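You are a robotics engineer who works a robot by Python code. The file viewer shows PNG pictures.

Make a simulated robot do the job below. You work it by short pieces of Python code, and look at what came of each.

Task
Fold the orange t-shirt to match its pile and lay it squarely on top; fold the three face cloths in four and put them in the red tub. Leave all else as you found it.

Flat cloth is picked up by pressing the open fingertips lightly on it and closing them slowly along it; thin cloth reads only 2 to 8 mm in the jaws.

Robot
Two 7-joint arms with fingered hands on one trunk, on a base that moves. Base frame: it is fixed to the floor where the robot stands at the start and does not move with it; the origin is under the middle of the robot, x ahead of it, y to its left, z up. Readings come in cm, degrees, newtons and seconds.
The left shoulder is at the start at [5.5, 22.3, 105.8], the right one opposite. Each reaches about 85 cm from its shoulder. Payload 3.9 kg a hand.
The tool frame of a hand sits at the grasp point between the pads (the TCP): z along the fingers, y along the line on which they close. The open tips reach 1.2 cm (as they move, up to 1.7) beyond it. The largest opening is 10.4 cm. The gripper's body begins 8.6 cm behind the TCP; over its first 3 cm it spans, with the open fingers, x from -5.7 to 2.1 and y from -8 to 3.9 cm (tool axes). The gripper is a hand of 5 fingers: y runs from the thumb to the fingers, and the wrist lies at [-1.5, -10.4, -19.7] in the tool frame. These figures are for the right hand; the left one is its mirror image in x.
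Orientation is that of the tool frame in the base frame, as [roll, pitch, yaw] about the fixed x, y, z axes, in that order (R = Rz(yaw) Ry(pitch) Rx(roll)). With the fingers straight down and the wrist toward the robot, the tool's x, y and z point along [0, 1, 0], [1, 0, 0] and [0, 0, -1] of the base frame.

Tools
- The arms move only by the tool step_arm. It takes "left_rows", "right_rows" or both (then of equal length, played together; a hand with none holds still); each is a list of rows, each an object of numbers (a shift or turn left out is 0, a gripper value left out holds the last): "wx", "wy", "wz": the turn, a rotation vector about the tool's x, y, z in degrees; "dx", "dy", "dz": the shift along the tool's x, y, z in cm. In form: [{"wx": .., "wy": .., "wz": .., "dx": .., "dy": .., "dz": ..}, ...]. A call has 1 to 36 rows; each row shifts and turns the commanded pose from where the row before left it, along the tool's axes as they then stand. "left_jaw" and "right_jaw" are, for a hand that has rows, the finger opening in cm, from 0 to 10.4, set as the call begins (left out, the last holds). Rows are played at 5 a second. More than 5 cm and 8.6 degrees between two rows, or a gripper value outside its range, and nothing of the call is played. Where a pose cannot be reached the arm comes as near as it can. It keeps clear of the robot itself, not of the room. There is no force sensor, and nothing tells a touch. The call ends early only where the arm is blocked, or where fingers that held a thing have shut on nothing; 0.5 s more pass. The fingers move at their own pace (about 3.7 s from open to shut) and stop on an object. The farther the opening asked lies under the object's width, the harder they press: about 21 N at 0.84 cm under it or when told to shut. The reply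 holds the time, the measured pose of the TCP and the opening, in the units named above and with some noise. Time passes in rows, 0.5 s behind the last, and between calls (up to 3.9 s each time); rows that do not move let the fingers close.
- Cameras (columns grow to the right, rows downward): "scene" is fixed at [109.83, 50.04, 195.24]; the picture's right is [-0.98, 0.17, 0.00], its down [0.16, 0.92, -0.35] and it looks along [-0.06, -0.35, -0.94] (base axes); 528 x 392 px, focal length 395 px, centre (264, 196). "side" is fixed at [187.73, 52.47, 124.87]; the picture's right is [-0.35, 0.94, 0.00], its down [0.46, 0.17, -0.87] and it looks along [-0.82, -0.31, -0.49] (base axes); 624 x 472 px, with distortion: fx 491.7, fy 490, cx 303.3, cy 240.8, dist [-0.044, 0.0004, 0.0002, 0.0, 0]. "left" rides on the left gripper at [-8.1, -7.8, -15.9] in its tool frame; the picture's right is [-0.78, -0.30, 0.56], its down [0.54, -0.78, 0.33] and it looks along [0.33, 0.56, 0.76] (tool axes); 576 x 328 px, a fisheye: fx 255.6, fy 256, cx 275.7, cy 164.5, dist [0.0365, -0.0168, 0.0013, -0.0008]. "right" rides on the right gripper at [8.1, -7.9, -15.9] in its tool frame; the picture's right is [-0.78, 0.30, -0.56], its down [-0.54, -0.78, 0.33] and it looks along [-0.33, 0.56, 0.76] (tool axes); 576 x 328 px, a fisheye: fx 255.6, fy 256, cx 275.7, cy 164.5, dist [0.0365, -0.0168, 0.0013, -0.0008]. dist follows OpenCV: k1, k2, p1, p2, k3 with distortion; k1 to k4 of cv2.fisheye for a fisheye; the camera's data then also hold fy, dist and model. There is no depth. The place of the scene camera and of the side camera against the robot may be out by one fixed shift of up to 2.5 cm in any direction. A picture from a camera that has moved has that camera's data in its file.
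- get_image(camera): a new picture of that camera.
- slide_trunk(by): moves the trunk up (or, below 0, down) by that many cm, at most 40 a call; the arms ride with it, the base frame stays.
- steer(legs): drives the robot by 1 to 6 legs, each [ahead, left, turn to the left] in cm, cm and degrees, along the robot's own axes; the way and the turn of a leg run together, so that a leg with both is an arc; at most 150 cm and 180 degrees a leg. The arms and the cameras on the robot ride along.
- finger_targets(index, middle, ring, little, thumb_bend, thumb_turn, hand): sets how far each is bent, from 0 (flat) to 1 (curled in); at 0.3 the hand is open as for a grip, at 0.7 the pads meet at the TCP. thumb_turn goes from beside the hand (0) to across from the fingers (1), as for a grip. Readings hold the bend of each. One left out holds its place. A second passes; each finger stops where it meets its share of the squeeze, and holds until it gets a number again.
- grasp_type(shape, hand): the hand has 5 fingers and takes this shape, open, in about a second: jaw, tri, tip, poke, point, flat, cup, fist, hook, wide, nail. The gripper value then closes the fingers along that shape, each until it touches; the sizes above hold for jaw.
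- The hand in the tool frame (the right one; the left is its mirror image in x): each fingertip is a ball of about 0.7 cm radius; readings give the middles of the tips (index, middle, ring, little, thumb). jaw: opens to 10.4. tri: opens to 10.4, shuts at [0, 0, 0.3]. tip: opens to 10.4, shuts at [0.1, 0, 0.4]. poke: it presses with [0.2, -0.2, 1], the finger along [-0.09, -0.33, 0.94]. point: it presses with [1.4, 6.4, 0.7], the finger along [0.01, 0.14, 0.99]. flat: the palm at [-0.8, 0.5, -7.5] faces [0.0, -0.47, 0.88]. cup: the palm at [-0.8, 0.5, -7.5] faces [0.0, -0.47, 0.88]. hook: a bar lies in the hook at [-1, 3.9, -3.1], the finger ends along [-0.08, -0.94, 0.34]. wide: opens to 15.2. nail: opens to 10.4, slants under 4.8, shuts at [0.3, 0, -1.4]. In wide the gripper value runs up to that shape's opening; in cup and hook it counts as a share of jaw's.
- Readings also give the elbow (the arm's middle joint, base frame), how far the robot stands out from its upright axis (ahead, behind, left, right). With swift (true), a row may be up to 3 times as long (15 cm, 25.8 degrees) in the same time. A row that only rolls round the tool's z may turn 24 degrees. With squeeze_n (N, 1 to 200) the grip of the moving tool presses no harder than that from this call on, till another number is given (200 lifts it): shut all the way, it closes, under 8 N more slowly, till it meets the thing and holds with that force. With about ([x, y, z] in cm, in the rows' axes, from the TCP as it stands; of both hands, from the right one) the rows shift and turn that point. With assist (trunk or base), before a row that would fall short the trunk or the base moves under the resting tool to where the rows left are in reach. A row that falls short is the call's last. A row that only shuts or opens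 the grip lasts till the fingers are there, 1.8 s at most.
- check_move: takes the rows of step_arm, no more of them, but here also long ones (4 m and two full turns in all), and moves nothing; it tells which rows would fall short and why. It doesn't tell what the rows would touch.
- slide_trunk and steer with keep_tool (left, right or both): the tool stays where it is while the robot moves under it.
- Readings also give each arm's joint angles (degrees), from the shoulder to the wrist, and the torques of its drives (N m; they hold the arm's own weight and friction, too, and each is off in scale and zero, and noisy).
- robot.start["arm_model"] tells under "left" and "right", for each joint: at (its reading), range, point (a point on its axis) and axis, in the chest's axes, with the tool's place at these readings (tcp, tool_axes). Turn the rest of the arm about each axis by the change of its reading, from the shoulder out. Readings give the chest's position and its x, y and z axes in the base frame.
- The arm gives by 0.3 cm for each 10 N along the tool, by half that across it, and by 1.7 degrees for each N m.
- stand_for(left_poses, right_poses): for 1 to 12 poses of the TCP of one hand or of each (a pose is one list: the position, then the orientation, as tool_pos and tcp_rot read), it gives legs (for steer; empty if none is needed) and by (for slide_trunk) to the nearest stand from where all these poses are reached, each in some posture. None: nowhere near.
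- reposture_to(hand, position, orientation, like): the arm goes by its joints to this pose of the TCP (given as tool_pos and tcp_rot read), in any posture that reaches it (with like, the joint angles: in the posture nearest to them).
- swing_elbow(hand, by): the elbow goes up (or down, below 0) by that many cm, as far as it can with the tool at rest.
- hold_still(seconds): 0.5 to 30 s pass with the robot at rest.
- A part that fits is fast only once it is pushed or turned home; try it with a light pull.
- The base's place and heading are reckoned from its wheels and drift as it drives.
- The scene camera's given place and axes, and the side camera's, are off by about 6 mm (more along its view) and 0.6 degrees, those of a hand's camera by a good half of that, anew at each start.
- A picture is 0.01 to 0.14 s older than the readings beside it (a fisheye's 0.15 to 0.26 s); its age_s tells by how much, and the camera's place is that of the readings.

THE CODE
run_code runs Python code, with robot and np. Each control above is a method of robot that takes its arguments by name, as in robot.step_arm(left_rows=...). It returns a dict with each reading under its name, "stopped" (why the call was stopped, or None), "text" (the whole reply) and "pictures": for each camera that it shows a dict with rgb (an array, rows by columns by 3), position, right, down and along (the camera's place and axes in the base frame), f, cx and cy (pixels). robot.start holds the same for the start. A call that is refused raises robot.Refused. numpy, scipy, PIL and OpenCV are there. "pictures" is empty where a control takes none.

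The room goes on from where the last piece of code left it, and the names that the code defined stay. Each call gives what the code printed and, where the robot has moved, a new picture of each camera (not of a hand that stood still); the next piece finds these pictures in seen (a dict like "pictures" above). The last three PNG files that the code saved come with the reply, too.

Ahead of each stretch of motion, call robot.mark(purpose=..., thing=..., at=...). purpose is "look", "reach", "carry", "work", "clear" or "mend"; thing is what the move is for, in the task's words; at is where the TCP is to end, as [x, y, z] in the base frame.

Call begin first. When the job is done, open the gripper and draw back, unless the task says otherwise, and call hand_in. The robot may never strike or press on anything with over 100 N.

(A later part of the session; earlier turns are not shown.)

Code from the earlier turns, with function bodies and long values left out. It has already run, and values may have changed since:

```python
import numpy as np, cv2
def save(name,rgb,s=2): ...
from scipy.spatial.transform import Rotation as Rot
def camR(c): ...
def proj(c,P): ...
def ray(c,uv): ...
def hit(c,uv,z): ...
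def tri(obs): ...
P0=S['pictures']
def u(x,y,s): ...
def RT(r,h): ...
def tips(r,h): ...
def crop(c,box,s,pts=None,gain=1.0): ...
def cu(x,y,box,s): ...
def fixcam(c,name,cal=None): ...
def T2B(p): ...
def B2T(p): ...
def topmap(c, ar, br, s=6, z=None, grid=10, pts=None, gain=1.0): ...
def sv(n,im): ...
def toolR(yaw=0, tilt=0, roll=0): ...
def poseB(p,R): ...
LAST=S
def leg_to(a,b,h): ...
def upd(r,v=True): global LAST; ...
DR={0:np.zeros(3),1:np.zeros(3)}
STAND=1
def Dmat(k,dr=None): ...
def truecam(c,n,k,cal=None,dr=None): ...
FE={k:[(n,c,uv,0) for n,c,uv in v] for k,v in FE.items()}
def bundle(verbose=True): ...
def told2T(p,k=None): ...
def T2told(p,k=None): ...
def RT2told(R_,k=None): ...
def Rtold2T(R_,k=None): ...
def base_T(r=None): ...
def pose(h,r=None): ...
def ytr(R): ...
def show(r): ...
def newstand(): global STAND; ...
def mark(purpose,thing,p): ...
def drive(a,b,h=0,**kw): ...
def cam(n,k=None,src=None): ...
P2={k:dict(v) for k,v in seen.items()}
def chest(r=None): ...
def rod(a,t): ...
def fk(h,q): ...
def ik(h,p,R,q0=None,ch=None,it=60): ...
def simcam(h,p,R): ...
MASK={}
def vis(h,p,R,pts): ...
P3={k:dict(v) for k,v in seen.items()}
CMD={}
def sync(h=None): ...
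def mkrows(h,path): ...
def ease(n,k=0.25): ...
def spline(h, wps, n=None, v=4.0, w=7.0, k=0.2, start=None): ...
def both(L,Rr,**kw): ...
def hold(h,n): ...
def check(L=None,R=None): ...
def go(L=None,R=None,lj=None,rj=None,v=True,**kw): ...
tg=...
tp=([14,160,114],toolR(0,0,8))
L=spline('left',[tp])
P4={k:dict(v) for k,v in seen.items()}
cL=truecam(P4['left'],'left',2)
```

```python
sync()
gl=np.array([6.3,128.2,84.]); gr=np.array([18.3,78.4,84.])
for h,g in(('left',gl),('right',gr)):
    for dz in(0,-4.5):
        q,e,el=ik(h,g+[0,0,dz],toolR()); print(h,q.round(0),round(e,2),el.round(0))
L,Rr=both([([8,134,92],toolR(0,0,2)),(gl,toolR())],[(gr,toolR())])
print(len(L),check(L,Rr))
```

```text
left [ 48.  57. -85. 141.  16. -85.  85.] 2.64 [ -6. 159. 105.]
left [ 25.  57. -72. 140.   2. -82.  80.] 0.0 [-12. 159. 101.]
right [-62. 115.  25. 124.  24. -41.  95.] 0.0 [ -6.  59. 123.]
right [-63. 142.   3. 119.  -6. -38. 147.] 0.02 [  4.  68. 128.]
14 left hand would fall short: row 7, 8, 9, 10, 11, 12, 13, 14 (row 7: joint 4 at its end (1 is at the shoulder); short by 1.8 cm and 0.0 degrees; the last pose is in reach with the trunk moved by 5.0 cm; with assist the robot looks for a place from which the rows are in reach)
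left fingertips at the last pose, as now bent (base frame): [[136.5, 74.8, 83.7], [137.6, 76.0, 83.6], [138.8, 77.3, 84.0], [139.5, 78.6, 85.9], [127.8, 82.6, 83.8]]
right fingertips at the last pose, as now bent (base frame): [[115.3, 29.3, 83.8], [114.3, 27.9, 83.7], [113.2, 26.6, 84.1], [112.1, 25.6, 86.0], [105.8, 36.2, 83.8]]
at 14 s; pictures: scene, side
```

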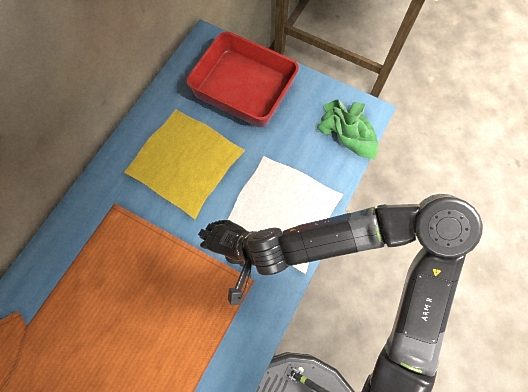

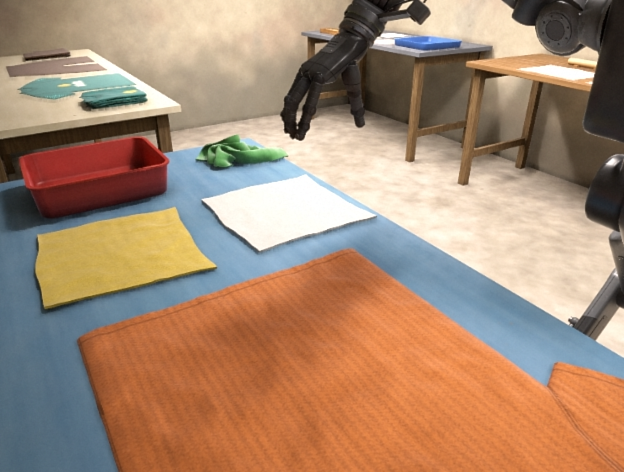

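```python
mark('reach','orange t-shirt',[-7,143,114])
r=drive(-43,92,0); sync()
gl=np.array([6.3,128.2,84.]); gr=np.array([18.3,78.4,84.])
for h,ps in(('left',[gl,[6.3,128.2,79.5],[-14.7,128.2,84],[5,128,95],[24.5,128,80.5]]),('right',[gr,[18.3,78.4,79.5],[-2.7,78.4,83],[5,78.4,86],[13,78.4,80.5]])):
    q=None
    for g in ps:
        q,e,el=ik(h,g,toolR(),q); print(h,g,q.round(0),round(e,2),el.round(0))
L,Rr=both([([2,132,92],toolR(0,0,2)),(gl,toolR())],[(gr,toolR())])
print(len(L),check(L,Rr))
```

```text
t 16.4 stopped None base [-43.1  92.    0. ] chest z 118.7
  left [ -7.1  142.56 114.31] [-0.3  0.2  8.1] w 10.37 q [48.3, 107.2, -27.6, 110.9, 93.9, -69.2, 10.6] elb [-46. 146. 126.]
  right [8.0000e-02 5.8110e+01 1.0308e+02] [ 0.  -0.2  0.1] w 10.37 q [-16.8, 120.2, 10.9, 122.3, 77.8, -40.7, 55.9] elb [-34.  42. 134.]
left [  6.3 128.2  84. ] [ 35.  63. -45. 102.  46. -56.  36.] 0.0 [-31. 143. 106.]
left [6.3, 128.2, 79.5] [ 32.  60. -46.  97.  42. -51.  37.] 0.0 [-31. 142. 104.]
left [-14.7, 128.2, 84] [  6. 101. -51. 137.   9. -38.  90.] 0.0 [-41. 147. 123.]
left [5, 128, 95] [ 34.  62. -24. 110.  52. -76.  30.] 0.0 [-31. 143. 106.]
left [24.5, 128, 80.5] [ 57.  27. -37.  41.  44. -50.   0.] 0.01 [-16. 128. 103.]
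right [18.3 78.4 84. ] [-63. 144.  35. 103.  36. -28. 108.] 11.66 [-16.  51. 129.]
right [18.3, 78.4, 79.5] [-63. 144.  32. 105.  30. -28. 115.] 14.53 [-16.  51. 129.]
right [-2.7, 78.4, 83] [-63. 144.  30. 127.  27. -44. 123.] 5.18 [-16.  51. 129.]
right [5, 78.4, 86] [-63. 144.  36. 117.  39. -39. 109.] 4.82 [-16.  51. 129.]
right [13, 78.4, 80.5] [-63. 144.  30. 104.  39. -20. 107.] 11.42 [-16.  51. 129.]
11 right hand would fall short: row 8, 9, 10, 11 (row 8: joint 1, 2 at its end (1 is at the shoulder); short by 2.7 cm and 0.0 degrees; another posture of the arm reaches the last pose; with assist the robot looks for a place from which the rows are in reach)
left fingertips at the last pose, as now bent (base frame): [[136.6, 74.8, 83.6], [137.7, 76.0, 83.5], [138.9, 77.3, 83.9], [139.6, 78.6, 85.8], [127.8, 82.6, 83.8]]
right fingertips at the last pose, as now bent (base frame): [[115.3, 29.4, 83.6], [114.3, 28.0, 83.5], [113.2, 26.7, 83.9], [112.1, 25.6, 85.8], [105.8, 36.3, 83.7]]
at 16 s; pictures: scene, right, left, side
```

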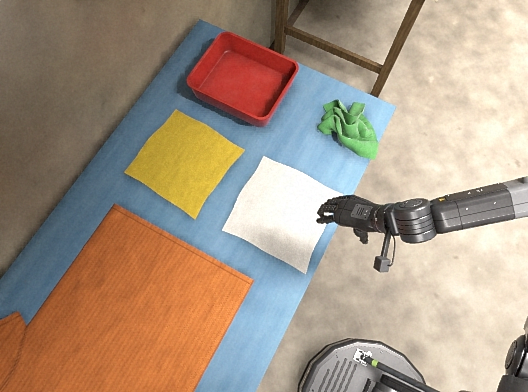

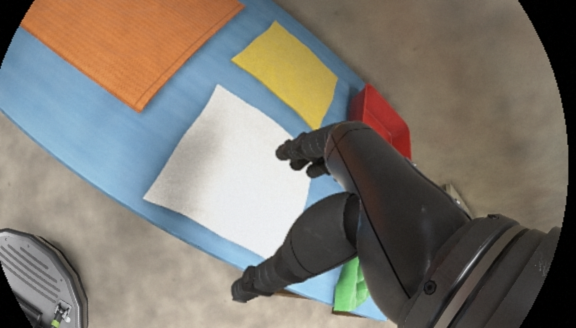

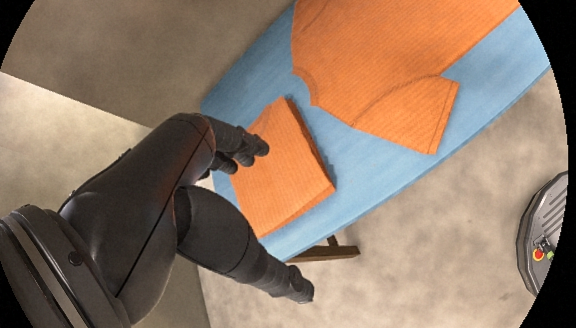

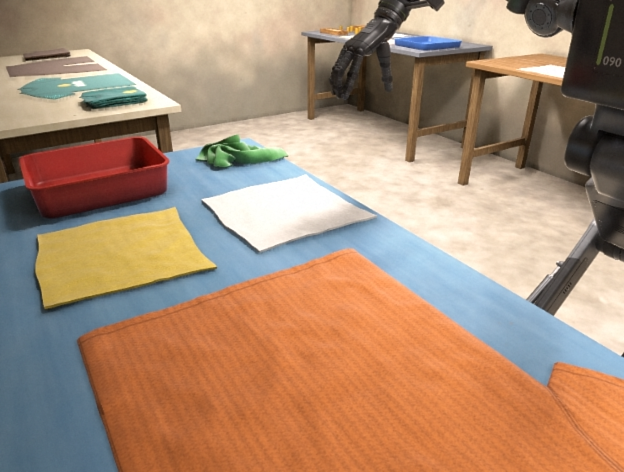

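```python
P5={k:dict(v) for k,v in seen.items()}; R5=LAST
from scipy import ndimage as ndi
def blue(rgb):
    f=rgb.astype(np.float32)+8; v=(f[...,2]-f[...,0])/(f[...,2]+f[...,0]); return np.clip((v+0.02)/0.12,0,1)
def feats(rgb):
    f=cv2.GaussianBlur(rgb,(0,0),0.6).astype(np.float32)+8; v=(f[...,2]-f[...,0])/(f[...,2]+f[...,0])
    m=(v>0.05).astype(np.float32)
    hsv=cv2.cvtColor(cv2.GaussianBlur(rgb,(0,0),1),cv2.COLOR_RGB2HSV)
    bad=((hsv[...,1]<70)&(hsv[...,2]<140))|(hsv[...,2]<50)|(((hsv[...,0]<4)|(hsv[...,0]>170))&(hsv[...,1]>120))
    return m,~cv2.dilate(bad.astype(np.uint8),np.ones((7,7),np.uint8)).astype(bool)
def samp(img,uv): return ndi.map_coordinates(img,[uv[:,1],uv[:,0]],order=1,cval=0)
def fitdrift(pics,ref=None,hands=('left','right'),ar=(-3,72),br=(-3,130),excl=None,apply=True,z=78.3):
    ref=fixcam(pics['scene'],'scene') if ref is None else ref
    A,B=np.meshgrid(np.arange(*ar,0.33),np.arange(*br,0.33),indexing='ij'); PT=np.c_[A.ravel(),B.ravel(),np.full(A.size,z)]; P=T2B(PT)
    ms,vs=feats(ref['rgb']); uvs=proj(ref,P); M=samp(ms,uvs).reshape(A.shape); V=(samp(vs.astype(np.float32),uvs)>.99).reshape(A.shape)
    V&=~((A>32)&(B<35))
    if excl is not None: V&=~excl(A,B)
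    Mb=ndi.gaussian_filter(M,2.0); near=(Mb>.03)&(Mb<.97)&ndi.binary_erosion(V,iterations=5)
    F={h:feats(pics[h]['rgb']) for h in hands}; d=DR[STAND].copy()
    for it in range(8):
        J=[];E=[];cnt={}
        def warp(h,dd):
            dr=dict(DR); dr[STAND]=dd; uv=proj(truecam(pics[h],h,STAND,None,dr),P)
            return ndi.gaussian_filter(samp(F[h][0],uv).reshape(A.shape),2.0),uv
        for h in hands:
            W,uv=warp(h,d); Vh=(samp((F[h][1]&(MASK[h]>0)).astype(np.float32),uv)>.99).reshape(A.shape); Vh=ndi.binary_erosion(Vh,iterations=5)&near
            cnt[h]=int(Vh.sum()); E.append((W-Mb)[Vh]); J.append(np.stack([(warp(h,d+np.eye(3)[i]*.15)[0]-W)[Vh]/.15 for i in range(3)],1))
        E=np.concatenate(E); J=np.concatenate(J); w=1/(1+(E/.3)**2)
        st=-np.linalg.solve((J.T*w)@J+np.eye(3)*2,(J.T*w)@E); d+=st
        if np.abs(st).max()<.01: break
    print('drift',DR[STAND].round(2),'->',d.round(2),cnt,'rms',np.sqrt((E**2).mean()).round(3))
    if apply:
        told={h:(T2told(CMD[h][0]),RT2told(CMD[h][1])) for h in CMD}; DR[STAND]=d
        for h in told: CMD[h]=(told2T(told[h][0]),Rtold2T(told[h][1]))
    return d
fitdrift(P5,hands=('right',),apply=False); fitdrift(P5)
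ms=[topmap(truecam(P5[n],n,STAND),(-5,80),(30,190),9,z=78.3,grid=5) for n in('left','right')]
sv('a.png',np.vstack(ms))
sv('b.png',topmap(truecam(P5['left'],'left',STAND),(-5,45),(105,185),18,z=78.3,grid=5))
```

```text
drift [1.08 0.17 0.92] -> [1.2  0.08 0.75] {'right': 2329} rms 0.116
drift [1.08 0.17 0.92] -> [1.19 0.02 0.76] {'left': 407, 'right': 2320} rms 0.107
at 16 s; pictures: a.png, b.png
```

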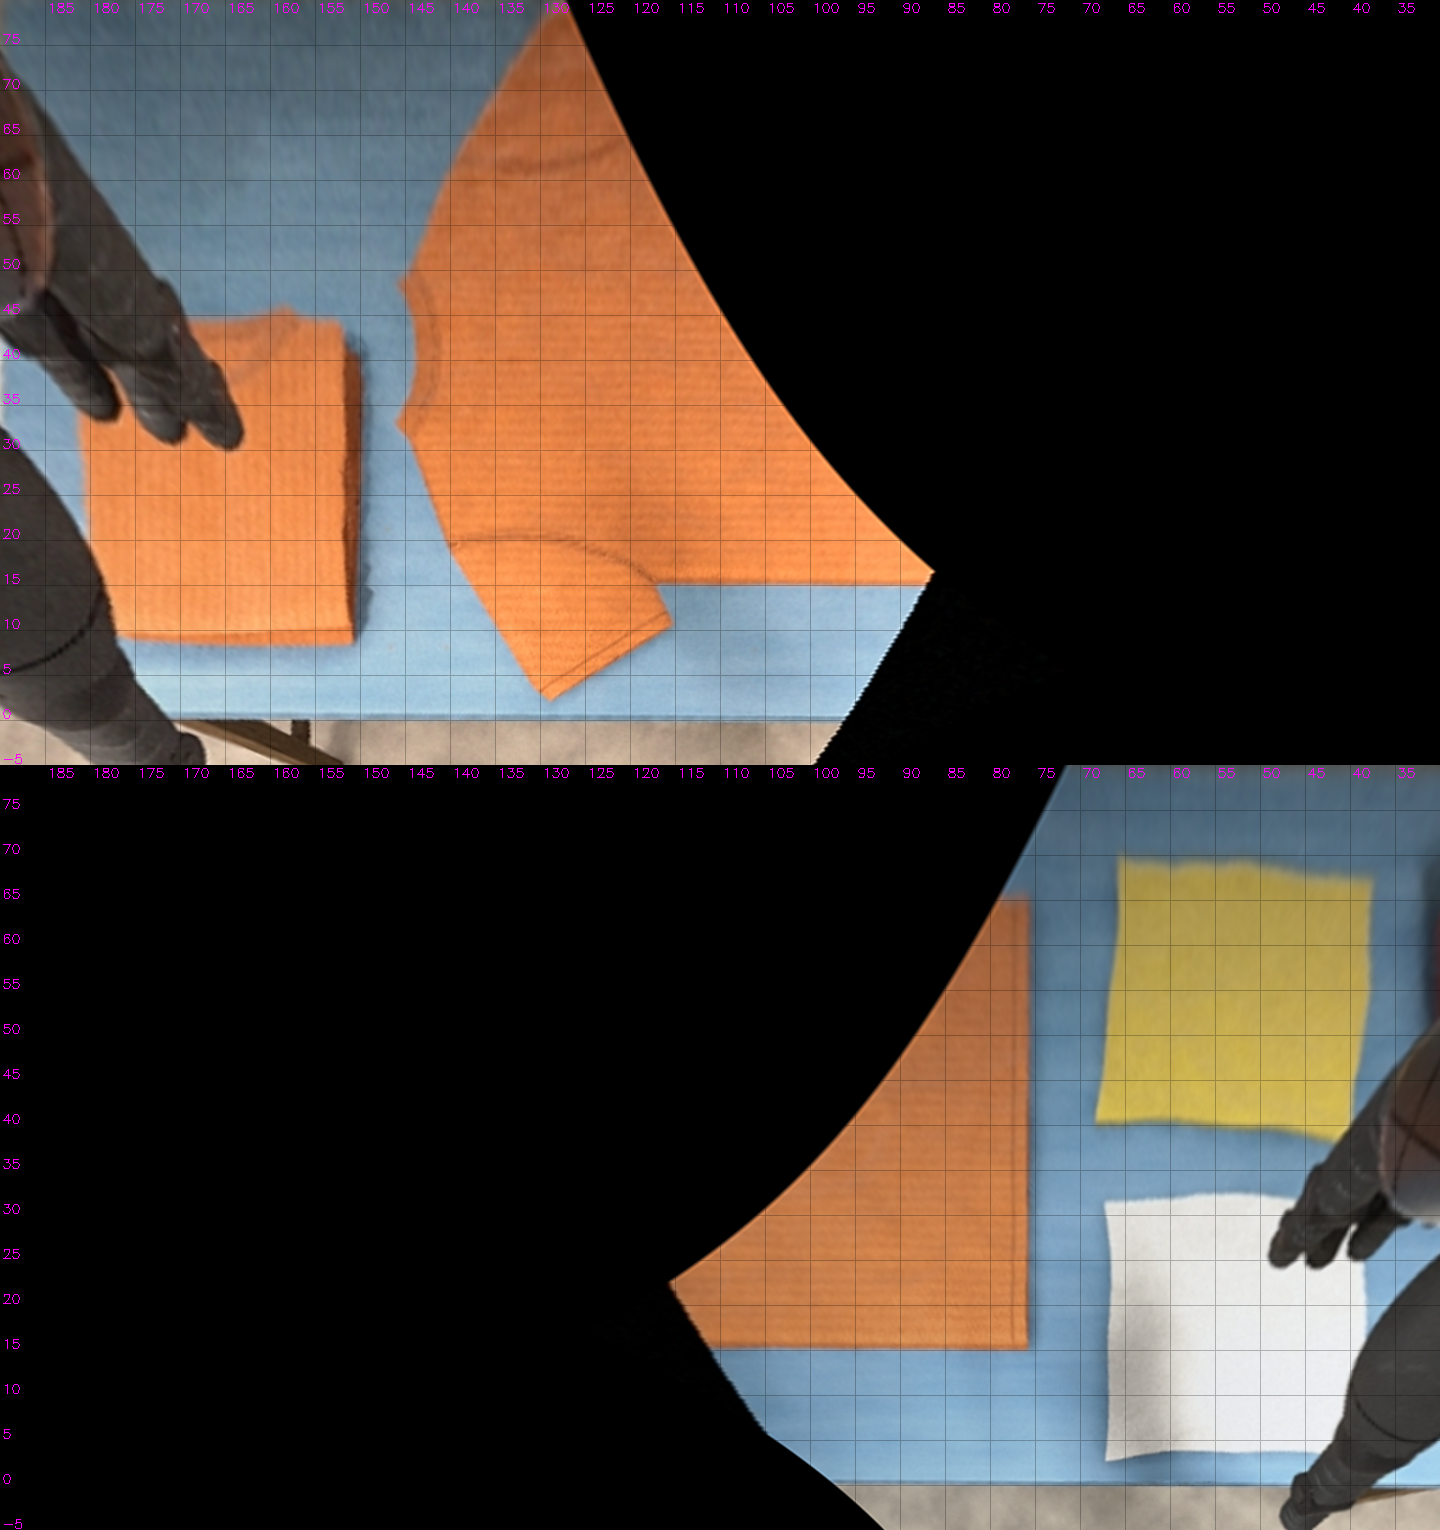

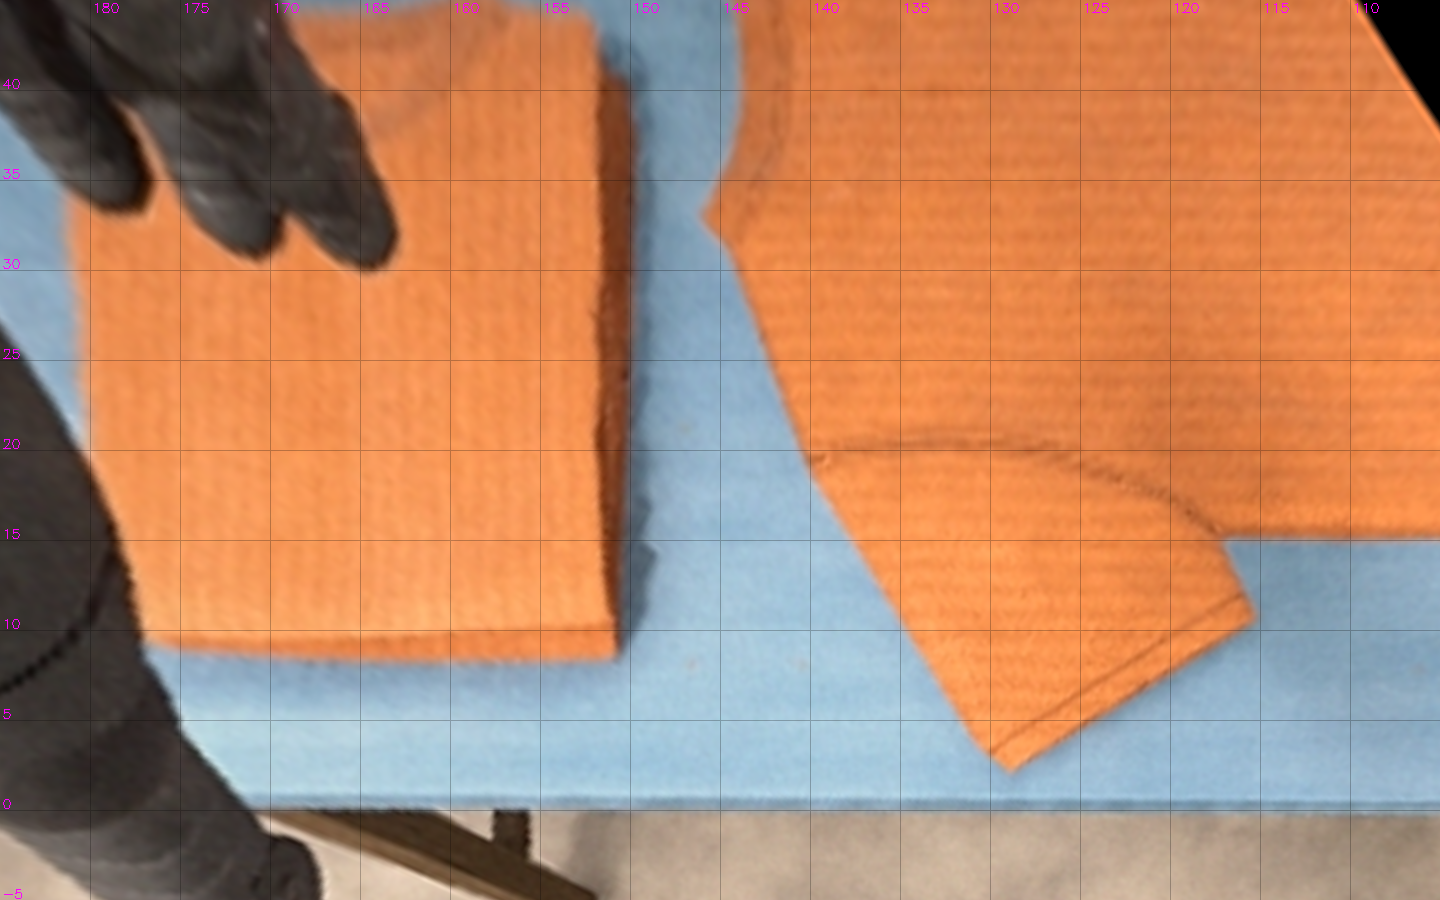

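```python
def repost(h,p,R,like):
    q,e,el=ik(h,p,R,like); print('like',q.round(0),round(e,2),el.round(0))
    r=upd(robot.reposture_to(hand=h,position=[float(v) for v in T2told(p)],orientation=[float(v) for v in Rot.from_matrix(RT2told(R)).as_euler('xyz',degrees=True)],like=[float(v) for v in q])); sync(h); return r
gl=np.array([6.5,128.3,82.5]); gr=np.array([18.4,78.4,82.5])
mark('reach','orange t-shirt',gr)
r=repost('right',[14,74,94],toolR(),[45,45,-45,95,45,-70,40])
L,Rr=both([([2,132,92],toolR(0,0,2)),(gl,toolR())],[(gr,toolR())])
c=check(L,Rr); print(len(L),c)
if c.startswith('every'):
    r=go(L,Rr,4.5,4.5); print(r['left_fingertips'],r['right_fingertips'])
```

```text
like [ 58.  34. -50.  96.  36. -84.  44.] 0.0 [-17.  53. 104.]
t 20.4 stopped None base [-42.9  92.   -0.1] chest z 118.72
  left [ -6.58 142.55 114.17] [-0.4  0.1  8. ] w 10.37 q [48.7, 107.0, -27.7, 110.9, 93.7, -69.5, 10.6] elb [-46. 146. 126.]
  right [14.02 74.   94.  ] [-0.1 -0.1 -0.1] w 10.37 q [56.7, 33.1, -47.8, 96.5, 35.5, -85.0, 42.8] elb [-17.  53. 104.]
12 every row is in reach
left fingertips at the last pose, as now bent (base frame): [[136.7, 75.0, 82.1], [137.8, 76.3, 82.0], [139.0, 77.6, 82.4], [139.7, 78.9, 84.3], [127.9, 82.9, 82.2]]
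right fingertips at the last pose, as now bent (base frame): [[115.3, 29.6, 82.2], [114.3, 28.3, 82.1], [113.3, 26.9, 82.5], [112.2, 25.9, 84.4], [105.8, 36.5, 82.3]]
t 24.2 stopped None base [-42.9  92.   -0.1] chest z 118.72
  left [  6.58 128.45  82.43] [-0.  -0.  -0.1] w 4.55 q [33.3, 63.2, -44.6, 100.8, 44.6, -53.5, 36.8] elb [-31. 143. 106.]
  right [18.45 78.41 82.53] [-0.1 -0.1 -0.1] w 4.51 q [52.9, 22.2, -54.3, 76.0, 26.4, -68.6, 43.3] elb [-16.  59. 100.]
[[-0.64, 3.01, 0.44], [1.11, 3.02, 0.38], [2.67, 3.02, 0.07], [4.3, 3.18, -1.21], [0.04, -2.99, 0.28]] [[0.59, 3.04, 0.46], [-1.11, 3.03, 0.4], [-2.63, 3.08, 0.06], [-4.34, 3.21, -1.14], [0.02, -2.99, 0.31]]
at 24 s; pictures: scene, right, left, side
```

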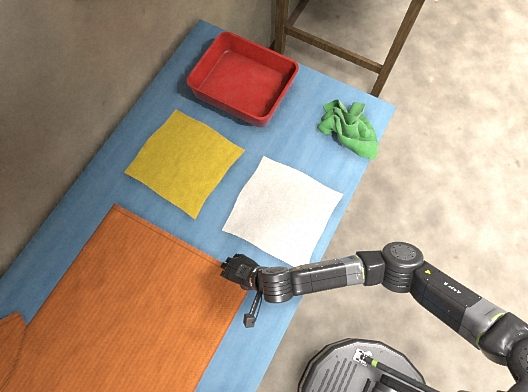

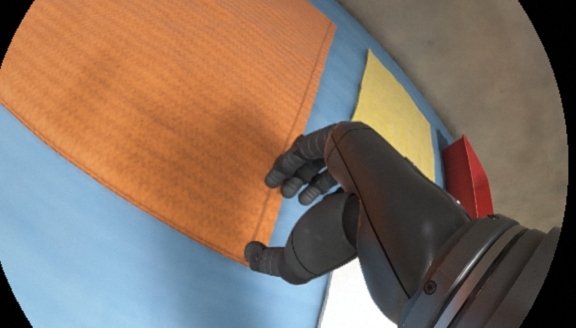

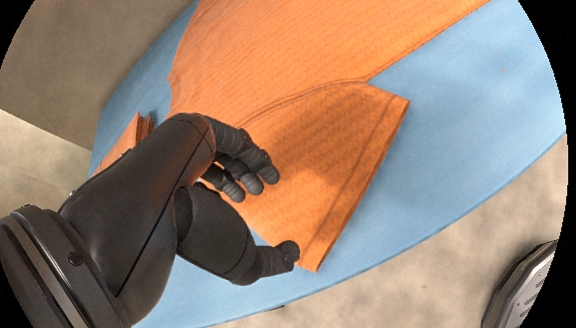

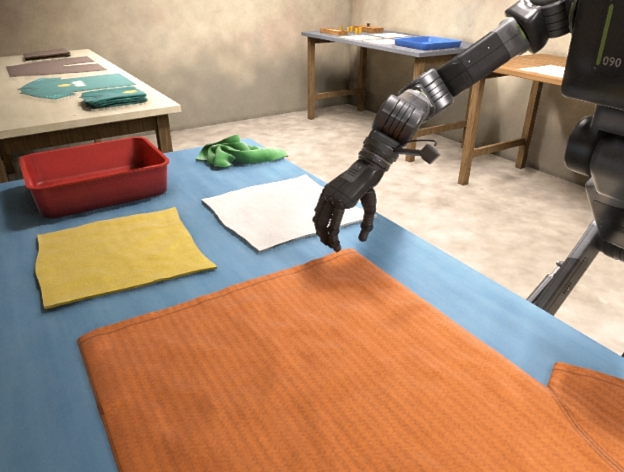

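```python
P6={k:dict(v) for k,v in seen.items()}; R6=LAST
def tipsT(h,r=None): return told2T(tips(LAST if r is None else r,h))
sv('a.png',np.hstack([topmap(cam('left'),(-3,25),(112,142),24,z=78.3,grid=5,pts=tipsT('left')),topmap(cam('right'),(8,36),(65,95),24,z=78.3,grid=5,pts=tipsT('right'))]))
save('b.png',seen['left']['rgb'],3)
for c,uv in [(cam('left'),(316,272)),(cam('left'),(409,101))]: print(B2T(hit(c,uv,78.2)))
print(B2T(tri([(cam('left'),(316,272)),(truecam(P5['left'],'left',STAND),(435.5,155))])[0]))
print(B2T(tri([(cam('left'),(409,101)),(truecam(P5['left'],'left',STAND),(459.5,83))])[0]))
```

```text
[  2.10707334 128.9279652   78.2       ]
[ 10.77066221 115.28644063  78.2       ]
[  1.99960935 128.914479    78.10448455]
[  9.80264136 115.724448    79.81629563]
at 24 s; pictures: a.png, b.png
```

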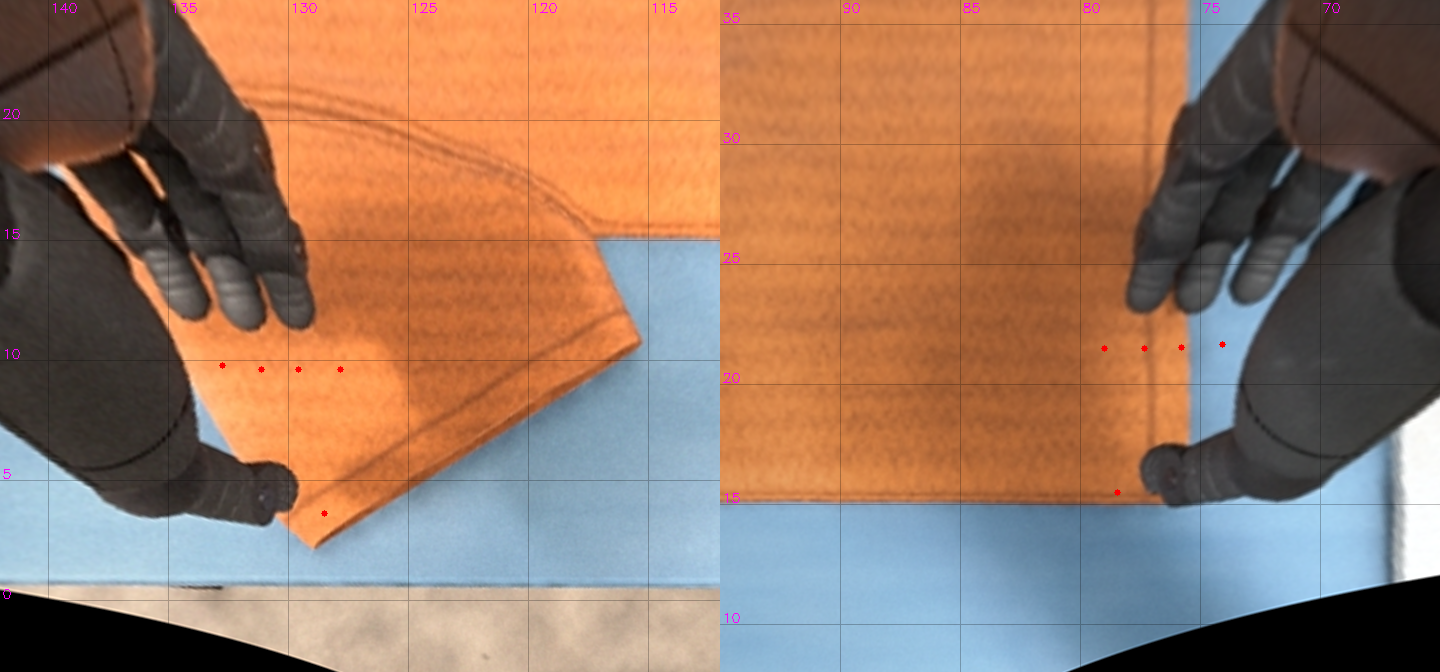

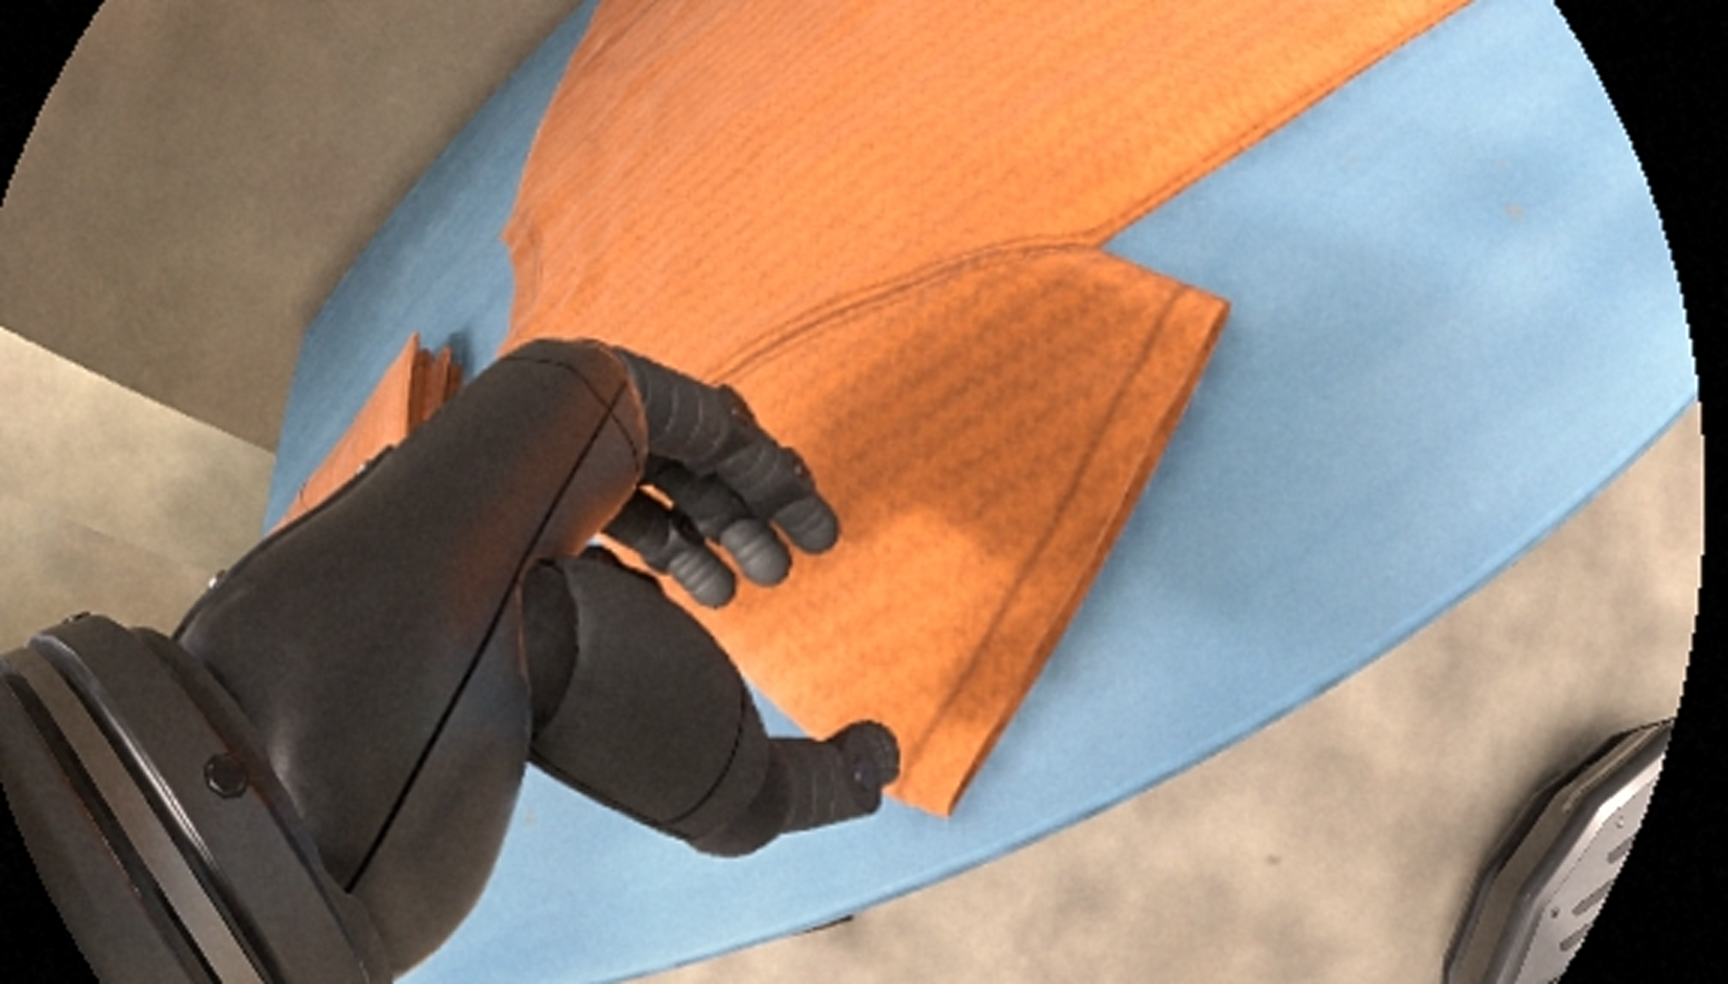

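```python
def force(h,r0,r1):
    cp,cR=chest(r1); pp,RR,pts,axs=fk(h,r1[h+'_joint angles']); J=np.cross(axs,(pp-pts)/100)
    dt=np.array(r1[h+'_joint torques'])-np.array(r0[h+'_joint torques']); w=np.array([1,1,1,1,4,4,4.])
    return (cR@np.linalg.lstsq(J*w[:,None],-dt*w,rcond=None)[0]).round(1)
def line(h,p,n,R=None,k=0.25):
    return spline(h,[(p,CMD[h][1] if R is None else R)],n=n,k=k)
r0=LAST
mark('reach','orange t-shirt',[6.4,128.3,79.3])
r=go(line('left',[6.3,128.3,79.35],5),line('right',[18.4,78.5,79.3],5))
for h in('left','right'): print(r[h+'_fingertips'],force(h,r0,r),r0[h+'_joint torques'],r[h+'_joint torques'])
```

```text
t 25.5 stopped None base [-42.9  92.   -0.1] chest z 118.72
  left [  6.29 128.42  79.35] [-0.  -0.  -0.1] w 4.58 q [30.6, 61.4, -45.4, 98.3, 41.6, -50.0, 37.5] elb [-31. 142. 104.]
  right [18.41 78.52 79.37] [-0.1 -0.1  0. ] w 4.51 q [50.8, 21.0, -54.9, 72.6, 24.4, -64.4, 43.5] elb [-17.  59.  99.]
[[-0.64, 3.01, 0.44], [1.11, 3.02, 0.38], [2.67, 3.02, 0.07], [4.3, 3.18, -1.21], [0.04, -2.99, 0.28]] [-0.   0.1  1.1] [8.57, 7.46, 5.37, 2.88, -0.4, 0.42, -0.04] [7.78, 7.74, 4.83, 2.69, -0.3, 0.43, -0.03]
[[0.68, 2.97, 0.42], [-1.11, 3.03, 0.4], [-2.63, 3.08, 0.06], [-4.34, 3.21, -1.14], [0.02, -2.99, 0.31]] [-1.3 -0.4  2.6] [15.71, -0.41, 5.28, 3.93, -0.49, 0.52, -0.01] [14.22, -0.22, 4.81, 4.1, -0.5, 0.58, 0.02]
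at 26 s; pictures: scene, right, left, side
```

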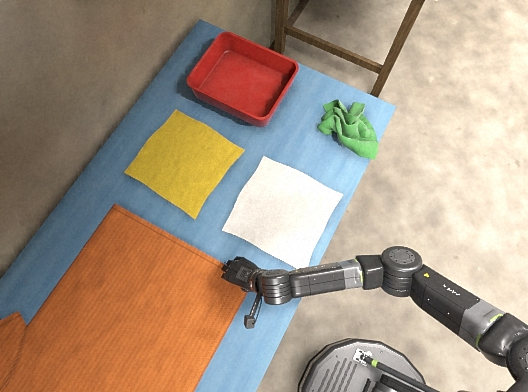

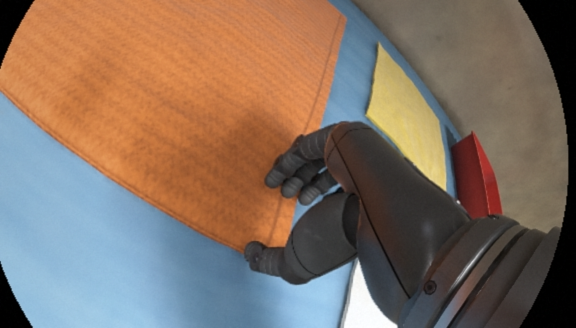

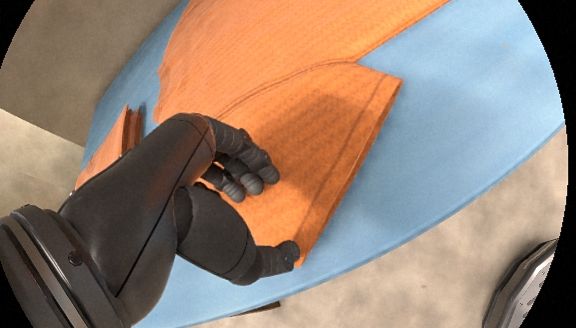

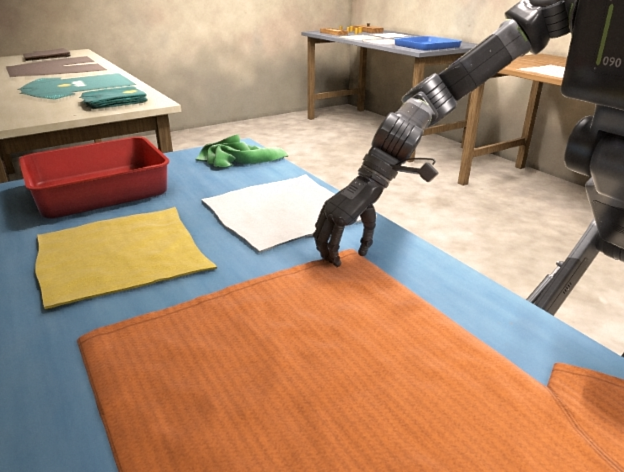

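```python
r1=LAST
r=go(line('left',[6.3,128.3,79.0],1),line('right',[18.4,78.5,79.0],1))
for h in('left','right'): print(r[h+'_fingertips'],force(h,r1,r),r[h+'_joint torques'])
```

```text
t 26.2 stopped None base [-42.9  92.   -0.1] chest z 118.73
  left [  6.35 128.42  79.26] [-0.   0.3 -0.2] w 4.6 q [30.5, 61.2, -45.4, 97.8, 41.4, -49.5, 37.4] elb [-31. 142. 104.]
  right [18.45 78.5  79.29] [-0.1  0.2  0. ] w 4.49 q [50.7, 20.8, -54.9, 72.2, 24.2, -63.9, 43.5] elb [-17.  59.  99.]
[[-0.64, 3.01, 0.44], [1.06, 2.96, 0.24], [2.67, 3.02, 0.07], [4.3, 3.18, -1.21], [0.03, -3.09, 0.29]] [ 1.5 -0.   2. ] [6.88, 7.94, 3.08, 1.84, 0.01, 0.07, -0.14]
[[0.68, 2.97, 0.42], [-1.14, 2.91, 0.4], [-2.63, 3.08, 0.06], [-4.34, 3.21, -1.14], [0.02, -2.99, 0.31]] [0.9 0.4 1.8] [12.87, 0.06, 4.26, 3.34, -0.36, 0.23, -0.01]
at 26 s; pictures: scene, side
```

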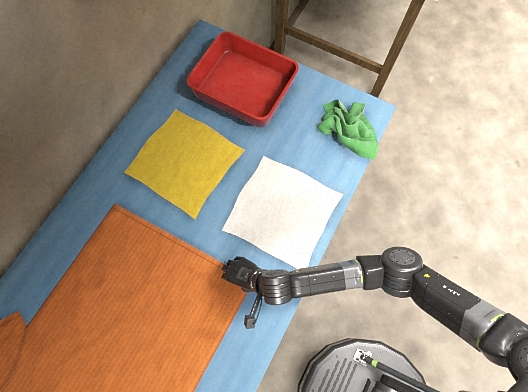

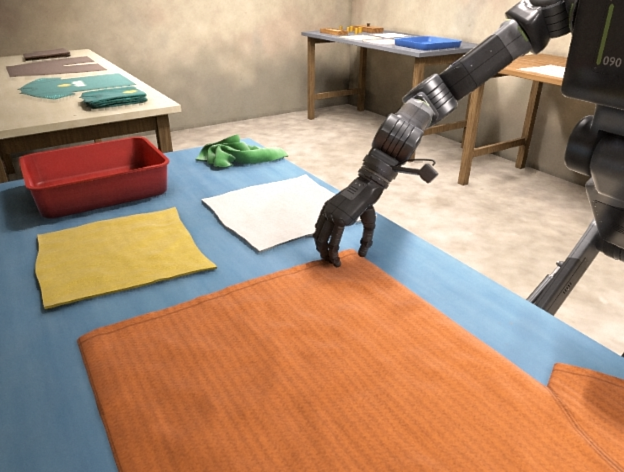

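```python
mark('work','orange t-shirt',[6.3,128.3,82])
r=go(hold('left',8),hold('right',8),0,0)
for h in('left','right'): print(r[h+'_fingertips'])
r=go(line('left',[5.3,128.3,82.5],4),line('right',[17.4,78.5,82.5],4))
save('a.png',r['pictures']['left']['rgb'],2); save('b.png',r['pictures']['right']['rgb'],2)
```

```text
t 30.4 stopped None base [-42.9  92.   -0.1] chest z 118.72
  left [  6.4  128.39  79.33] [-0.   0.3 -0.2] w 0.0 q [30.6, 61.2, -45.4, 97.8, 41.5, -49.6, 37.3] elb [-31. 142. 104.]
  right [18.46 78.56 79.38] [-0.1  0.2  0.1] w 0.0 q [50.7, 20.8, -54.8, 72.3, 24.2, -64.0, 43.5] elb [-17.  59.  99.]
  off left [0.1  0.09 0.33]
  off right [0.06 0.06 0.38]
[[-0.81, 0.4, 0.47], [1.08, 0.39, 0.32], [2.73, -0.03, 0.06], [4.3, 0.13, -1.16], [0.07, -0.78, 0.41]]
[[0.63, 0.5, 0.47], [-1.11, 0.57, 0.54], [-2.73, -0.01, 0.11], [-4.3, 0.11, -1.23], [0.0, -1.01, 0.45]]
t 31.7 stopped None base [-42.9  92.   -0.1] chest z 118.71
  left [  5.36 128.44  82.45] [ 0.1 -0.  -0.2] w 0.0 q [31.1, 64.9, -43.8, 103.4, 44.0, -53.1, 38.6] elb [-32. 143. 106.]
  right [17.43 78.51 82.48] [-0.1 -0.1 -0.1] w 0.0 q [51.4, 22.9, -53.6, 79.0, 25.4, -69.9, 44.0] elb [-17.  58. 100.]
Traceback (most recent call last):
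  File "code26", line 6, in <module>
    save('a.png',r['pictures']['left']['rgb'],2); save('b.png',r['pictures']['right']['rgb'],2)
                 ~~~~~~~~~~~~~^^^^^^^^
KeyError: 'left'
at 32 s; pictures: scene, right, left, side
```

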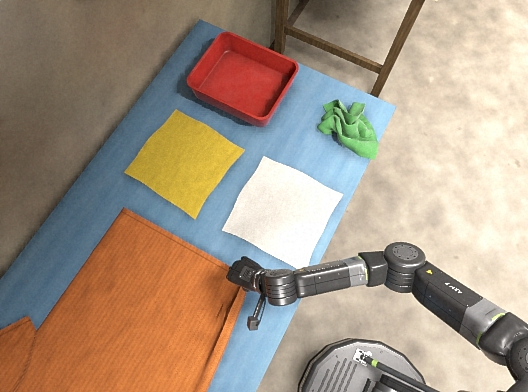

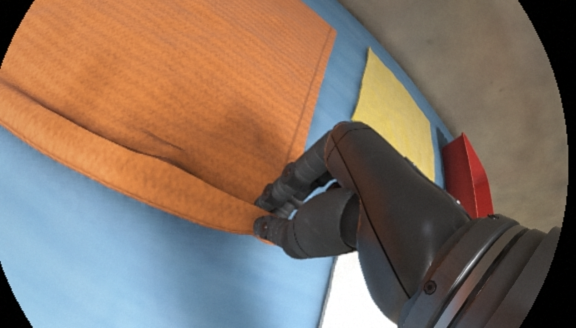

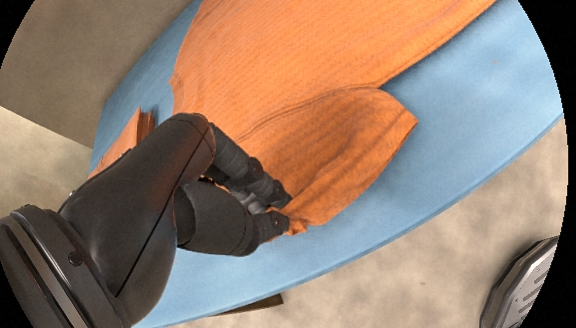

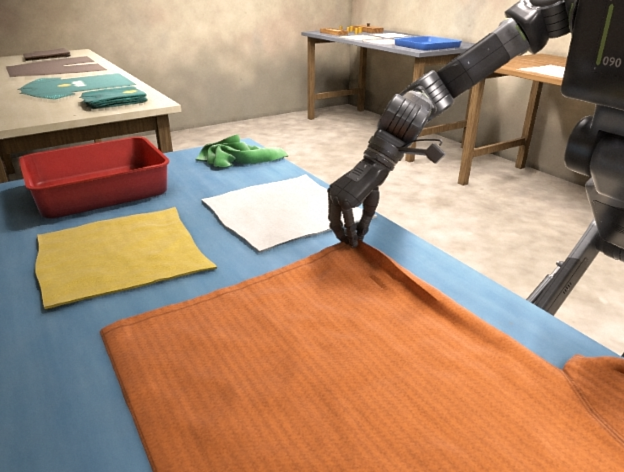

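```python
def grips(hs=('left','right'),src=None,box=(170,110,410,300),s=3):
    src=seen if src is None else src
    return np.hstack([crop(src[h],box,s,None,1.3) for h in hs])
sv('a.png',grips())
sv('b.png',topmap(cam('scene'),(-5,80),(60,140),12,z=78.3,grid=5))
sv('c.png',crop(seen['side'],(290,190,450,310),6,None,1.3))
```

```text
at 32 s; pictures: a.png, b.png, c.png
```

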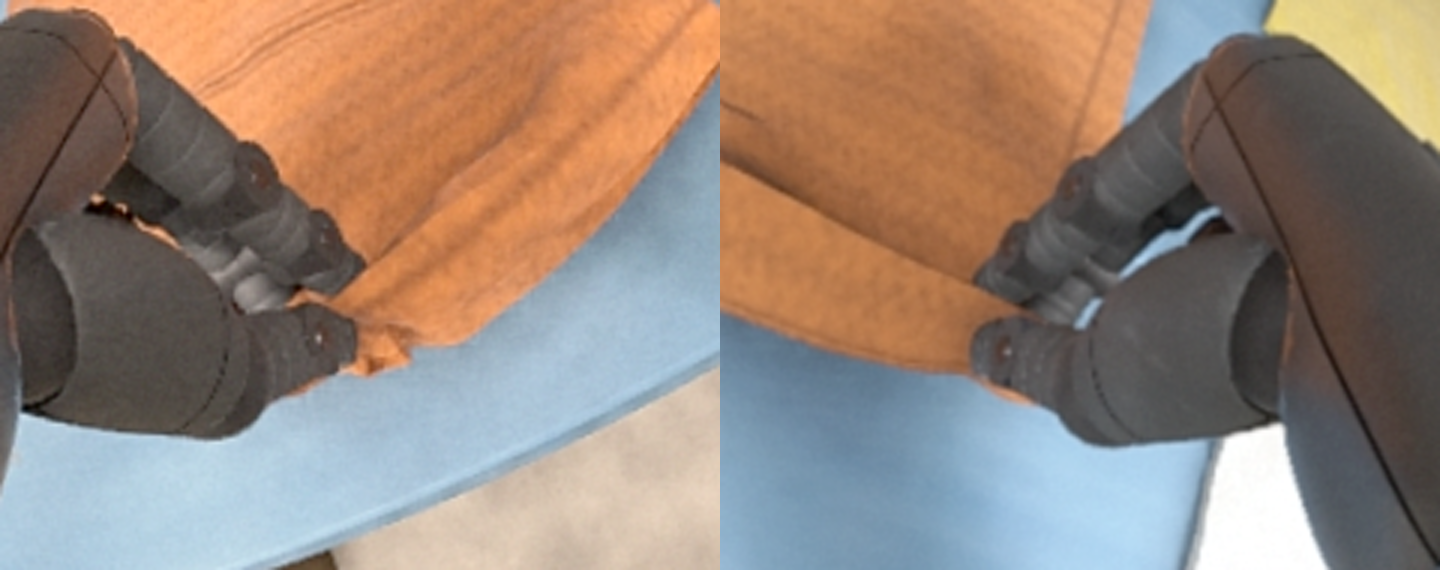

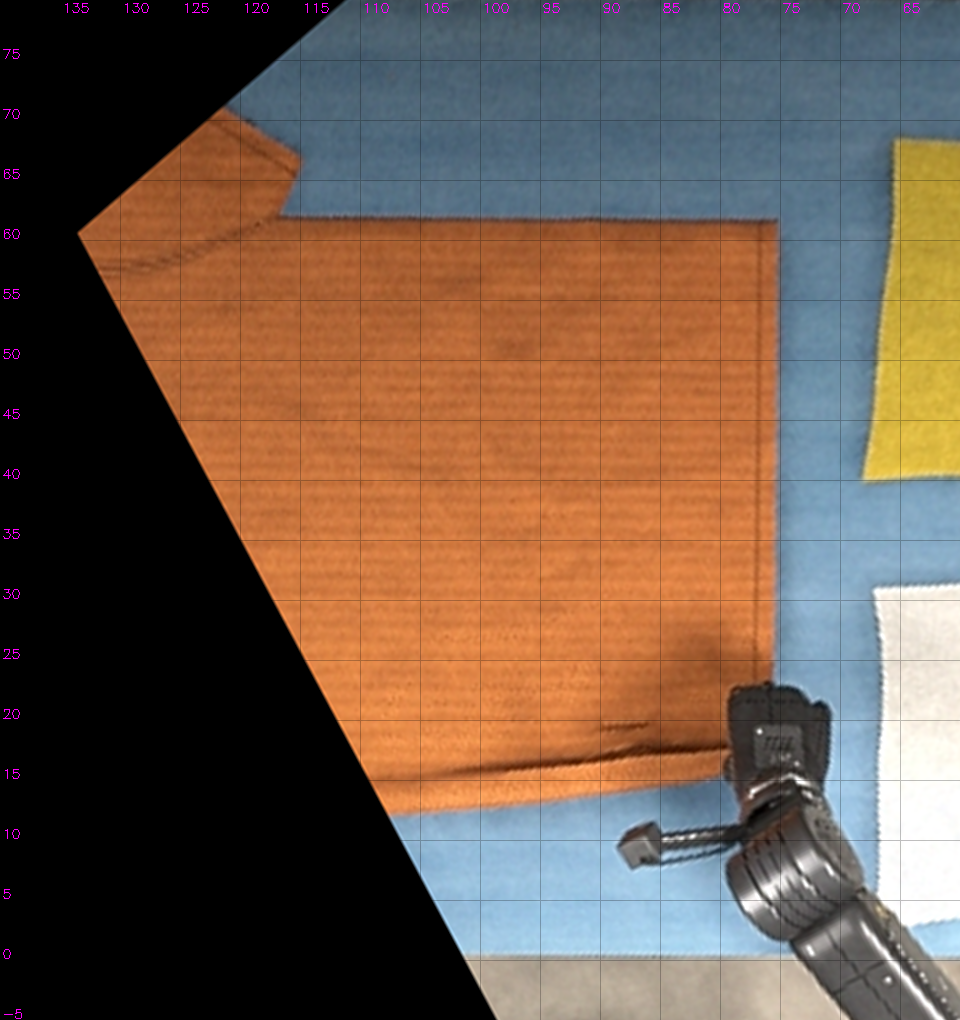

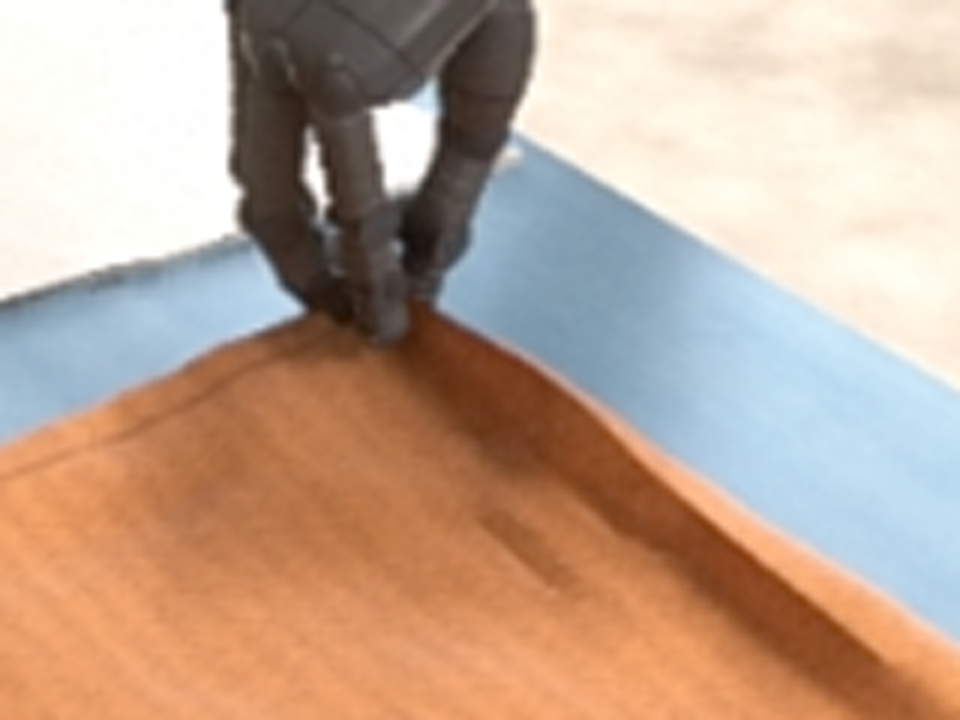

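```python
L=line('left',[-12.7,128.3,82.5],10); Rr=line('right',[-0.6,78.5,82.5],10)
c=check(L,Rr); print(c[:200])
mark('work','orange t-shirt',[-12.7,128.3,82.5])
if c.startswith('every'): r=go(L,Rr)
def snap(names=('scene','side','left','right')):
    out={}
    for n in names:
        g=robot.get_image(camera=n); out[n]=dict(g['pictures'][n])
    return out
PX=snap()
sv('b.png',topmap(cam('scene',src=PX),(-15,70),(60,140),12,z=78.3,grid=5))
sv('a.png',topmap(cam('left',src=PX),(-15,70),(70,160),12,z=78.3,grid=5))
```

```text
every row is in reach
left fingertips at the last pose, as now bent (base frame): [[117.4, 90.4, 82.0], [118.5, 91.8, 82.1], [119.2, 93.3, 82.4], [120.3, 94.5, 83.7], [117.1, 91.8, 82.2]]
right finger
t 36.1 stopped None base [-42.9  92.   -0.1] chest z 118.68
  left [-12.66 128.35  82.47] [-0.   0.1 -0.2] w 0.0 q [8.2, 96.4, -51.6, 133.3, 12.4, -38.4, 84.5] elb [-40. 147. 121.]
  right [-0.57 78.48 82.51] [ 0.3  0.  -0. ] w 0.0 q [34.9, 37.9, -56.2, 120.2, 16.7, -85.3, 61.0] elb [-26.  51.  97.]
at 36 s; pictures: scene, right, left, side, b.png, a.png
```

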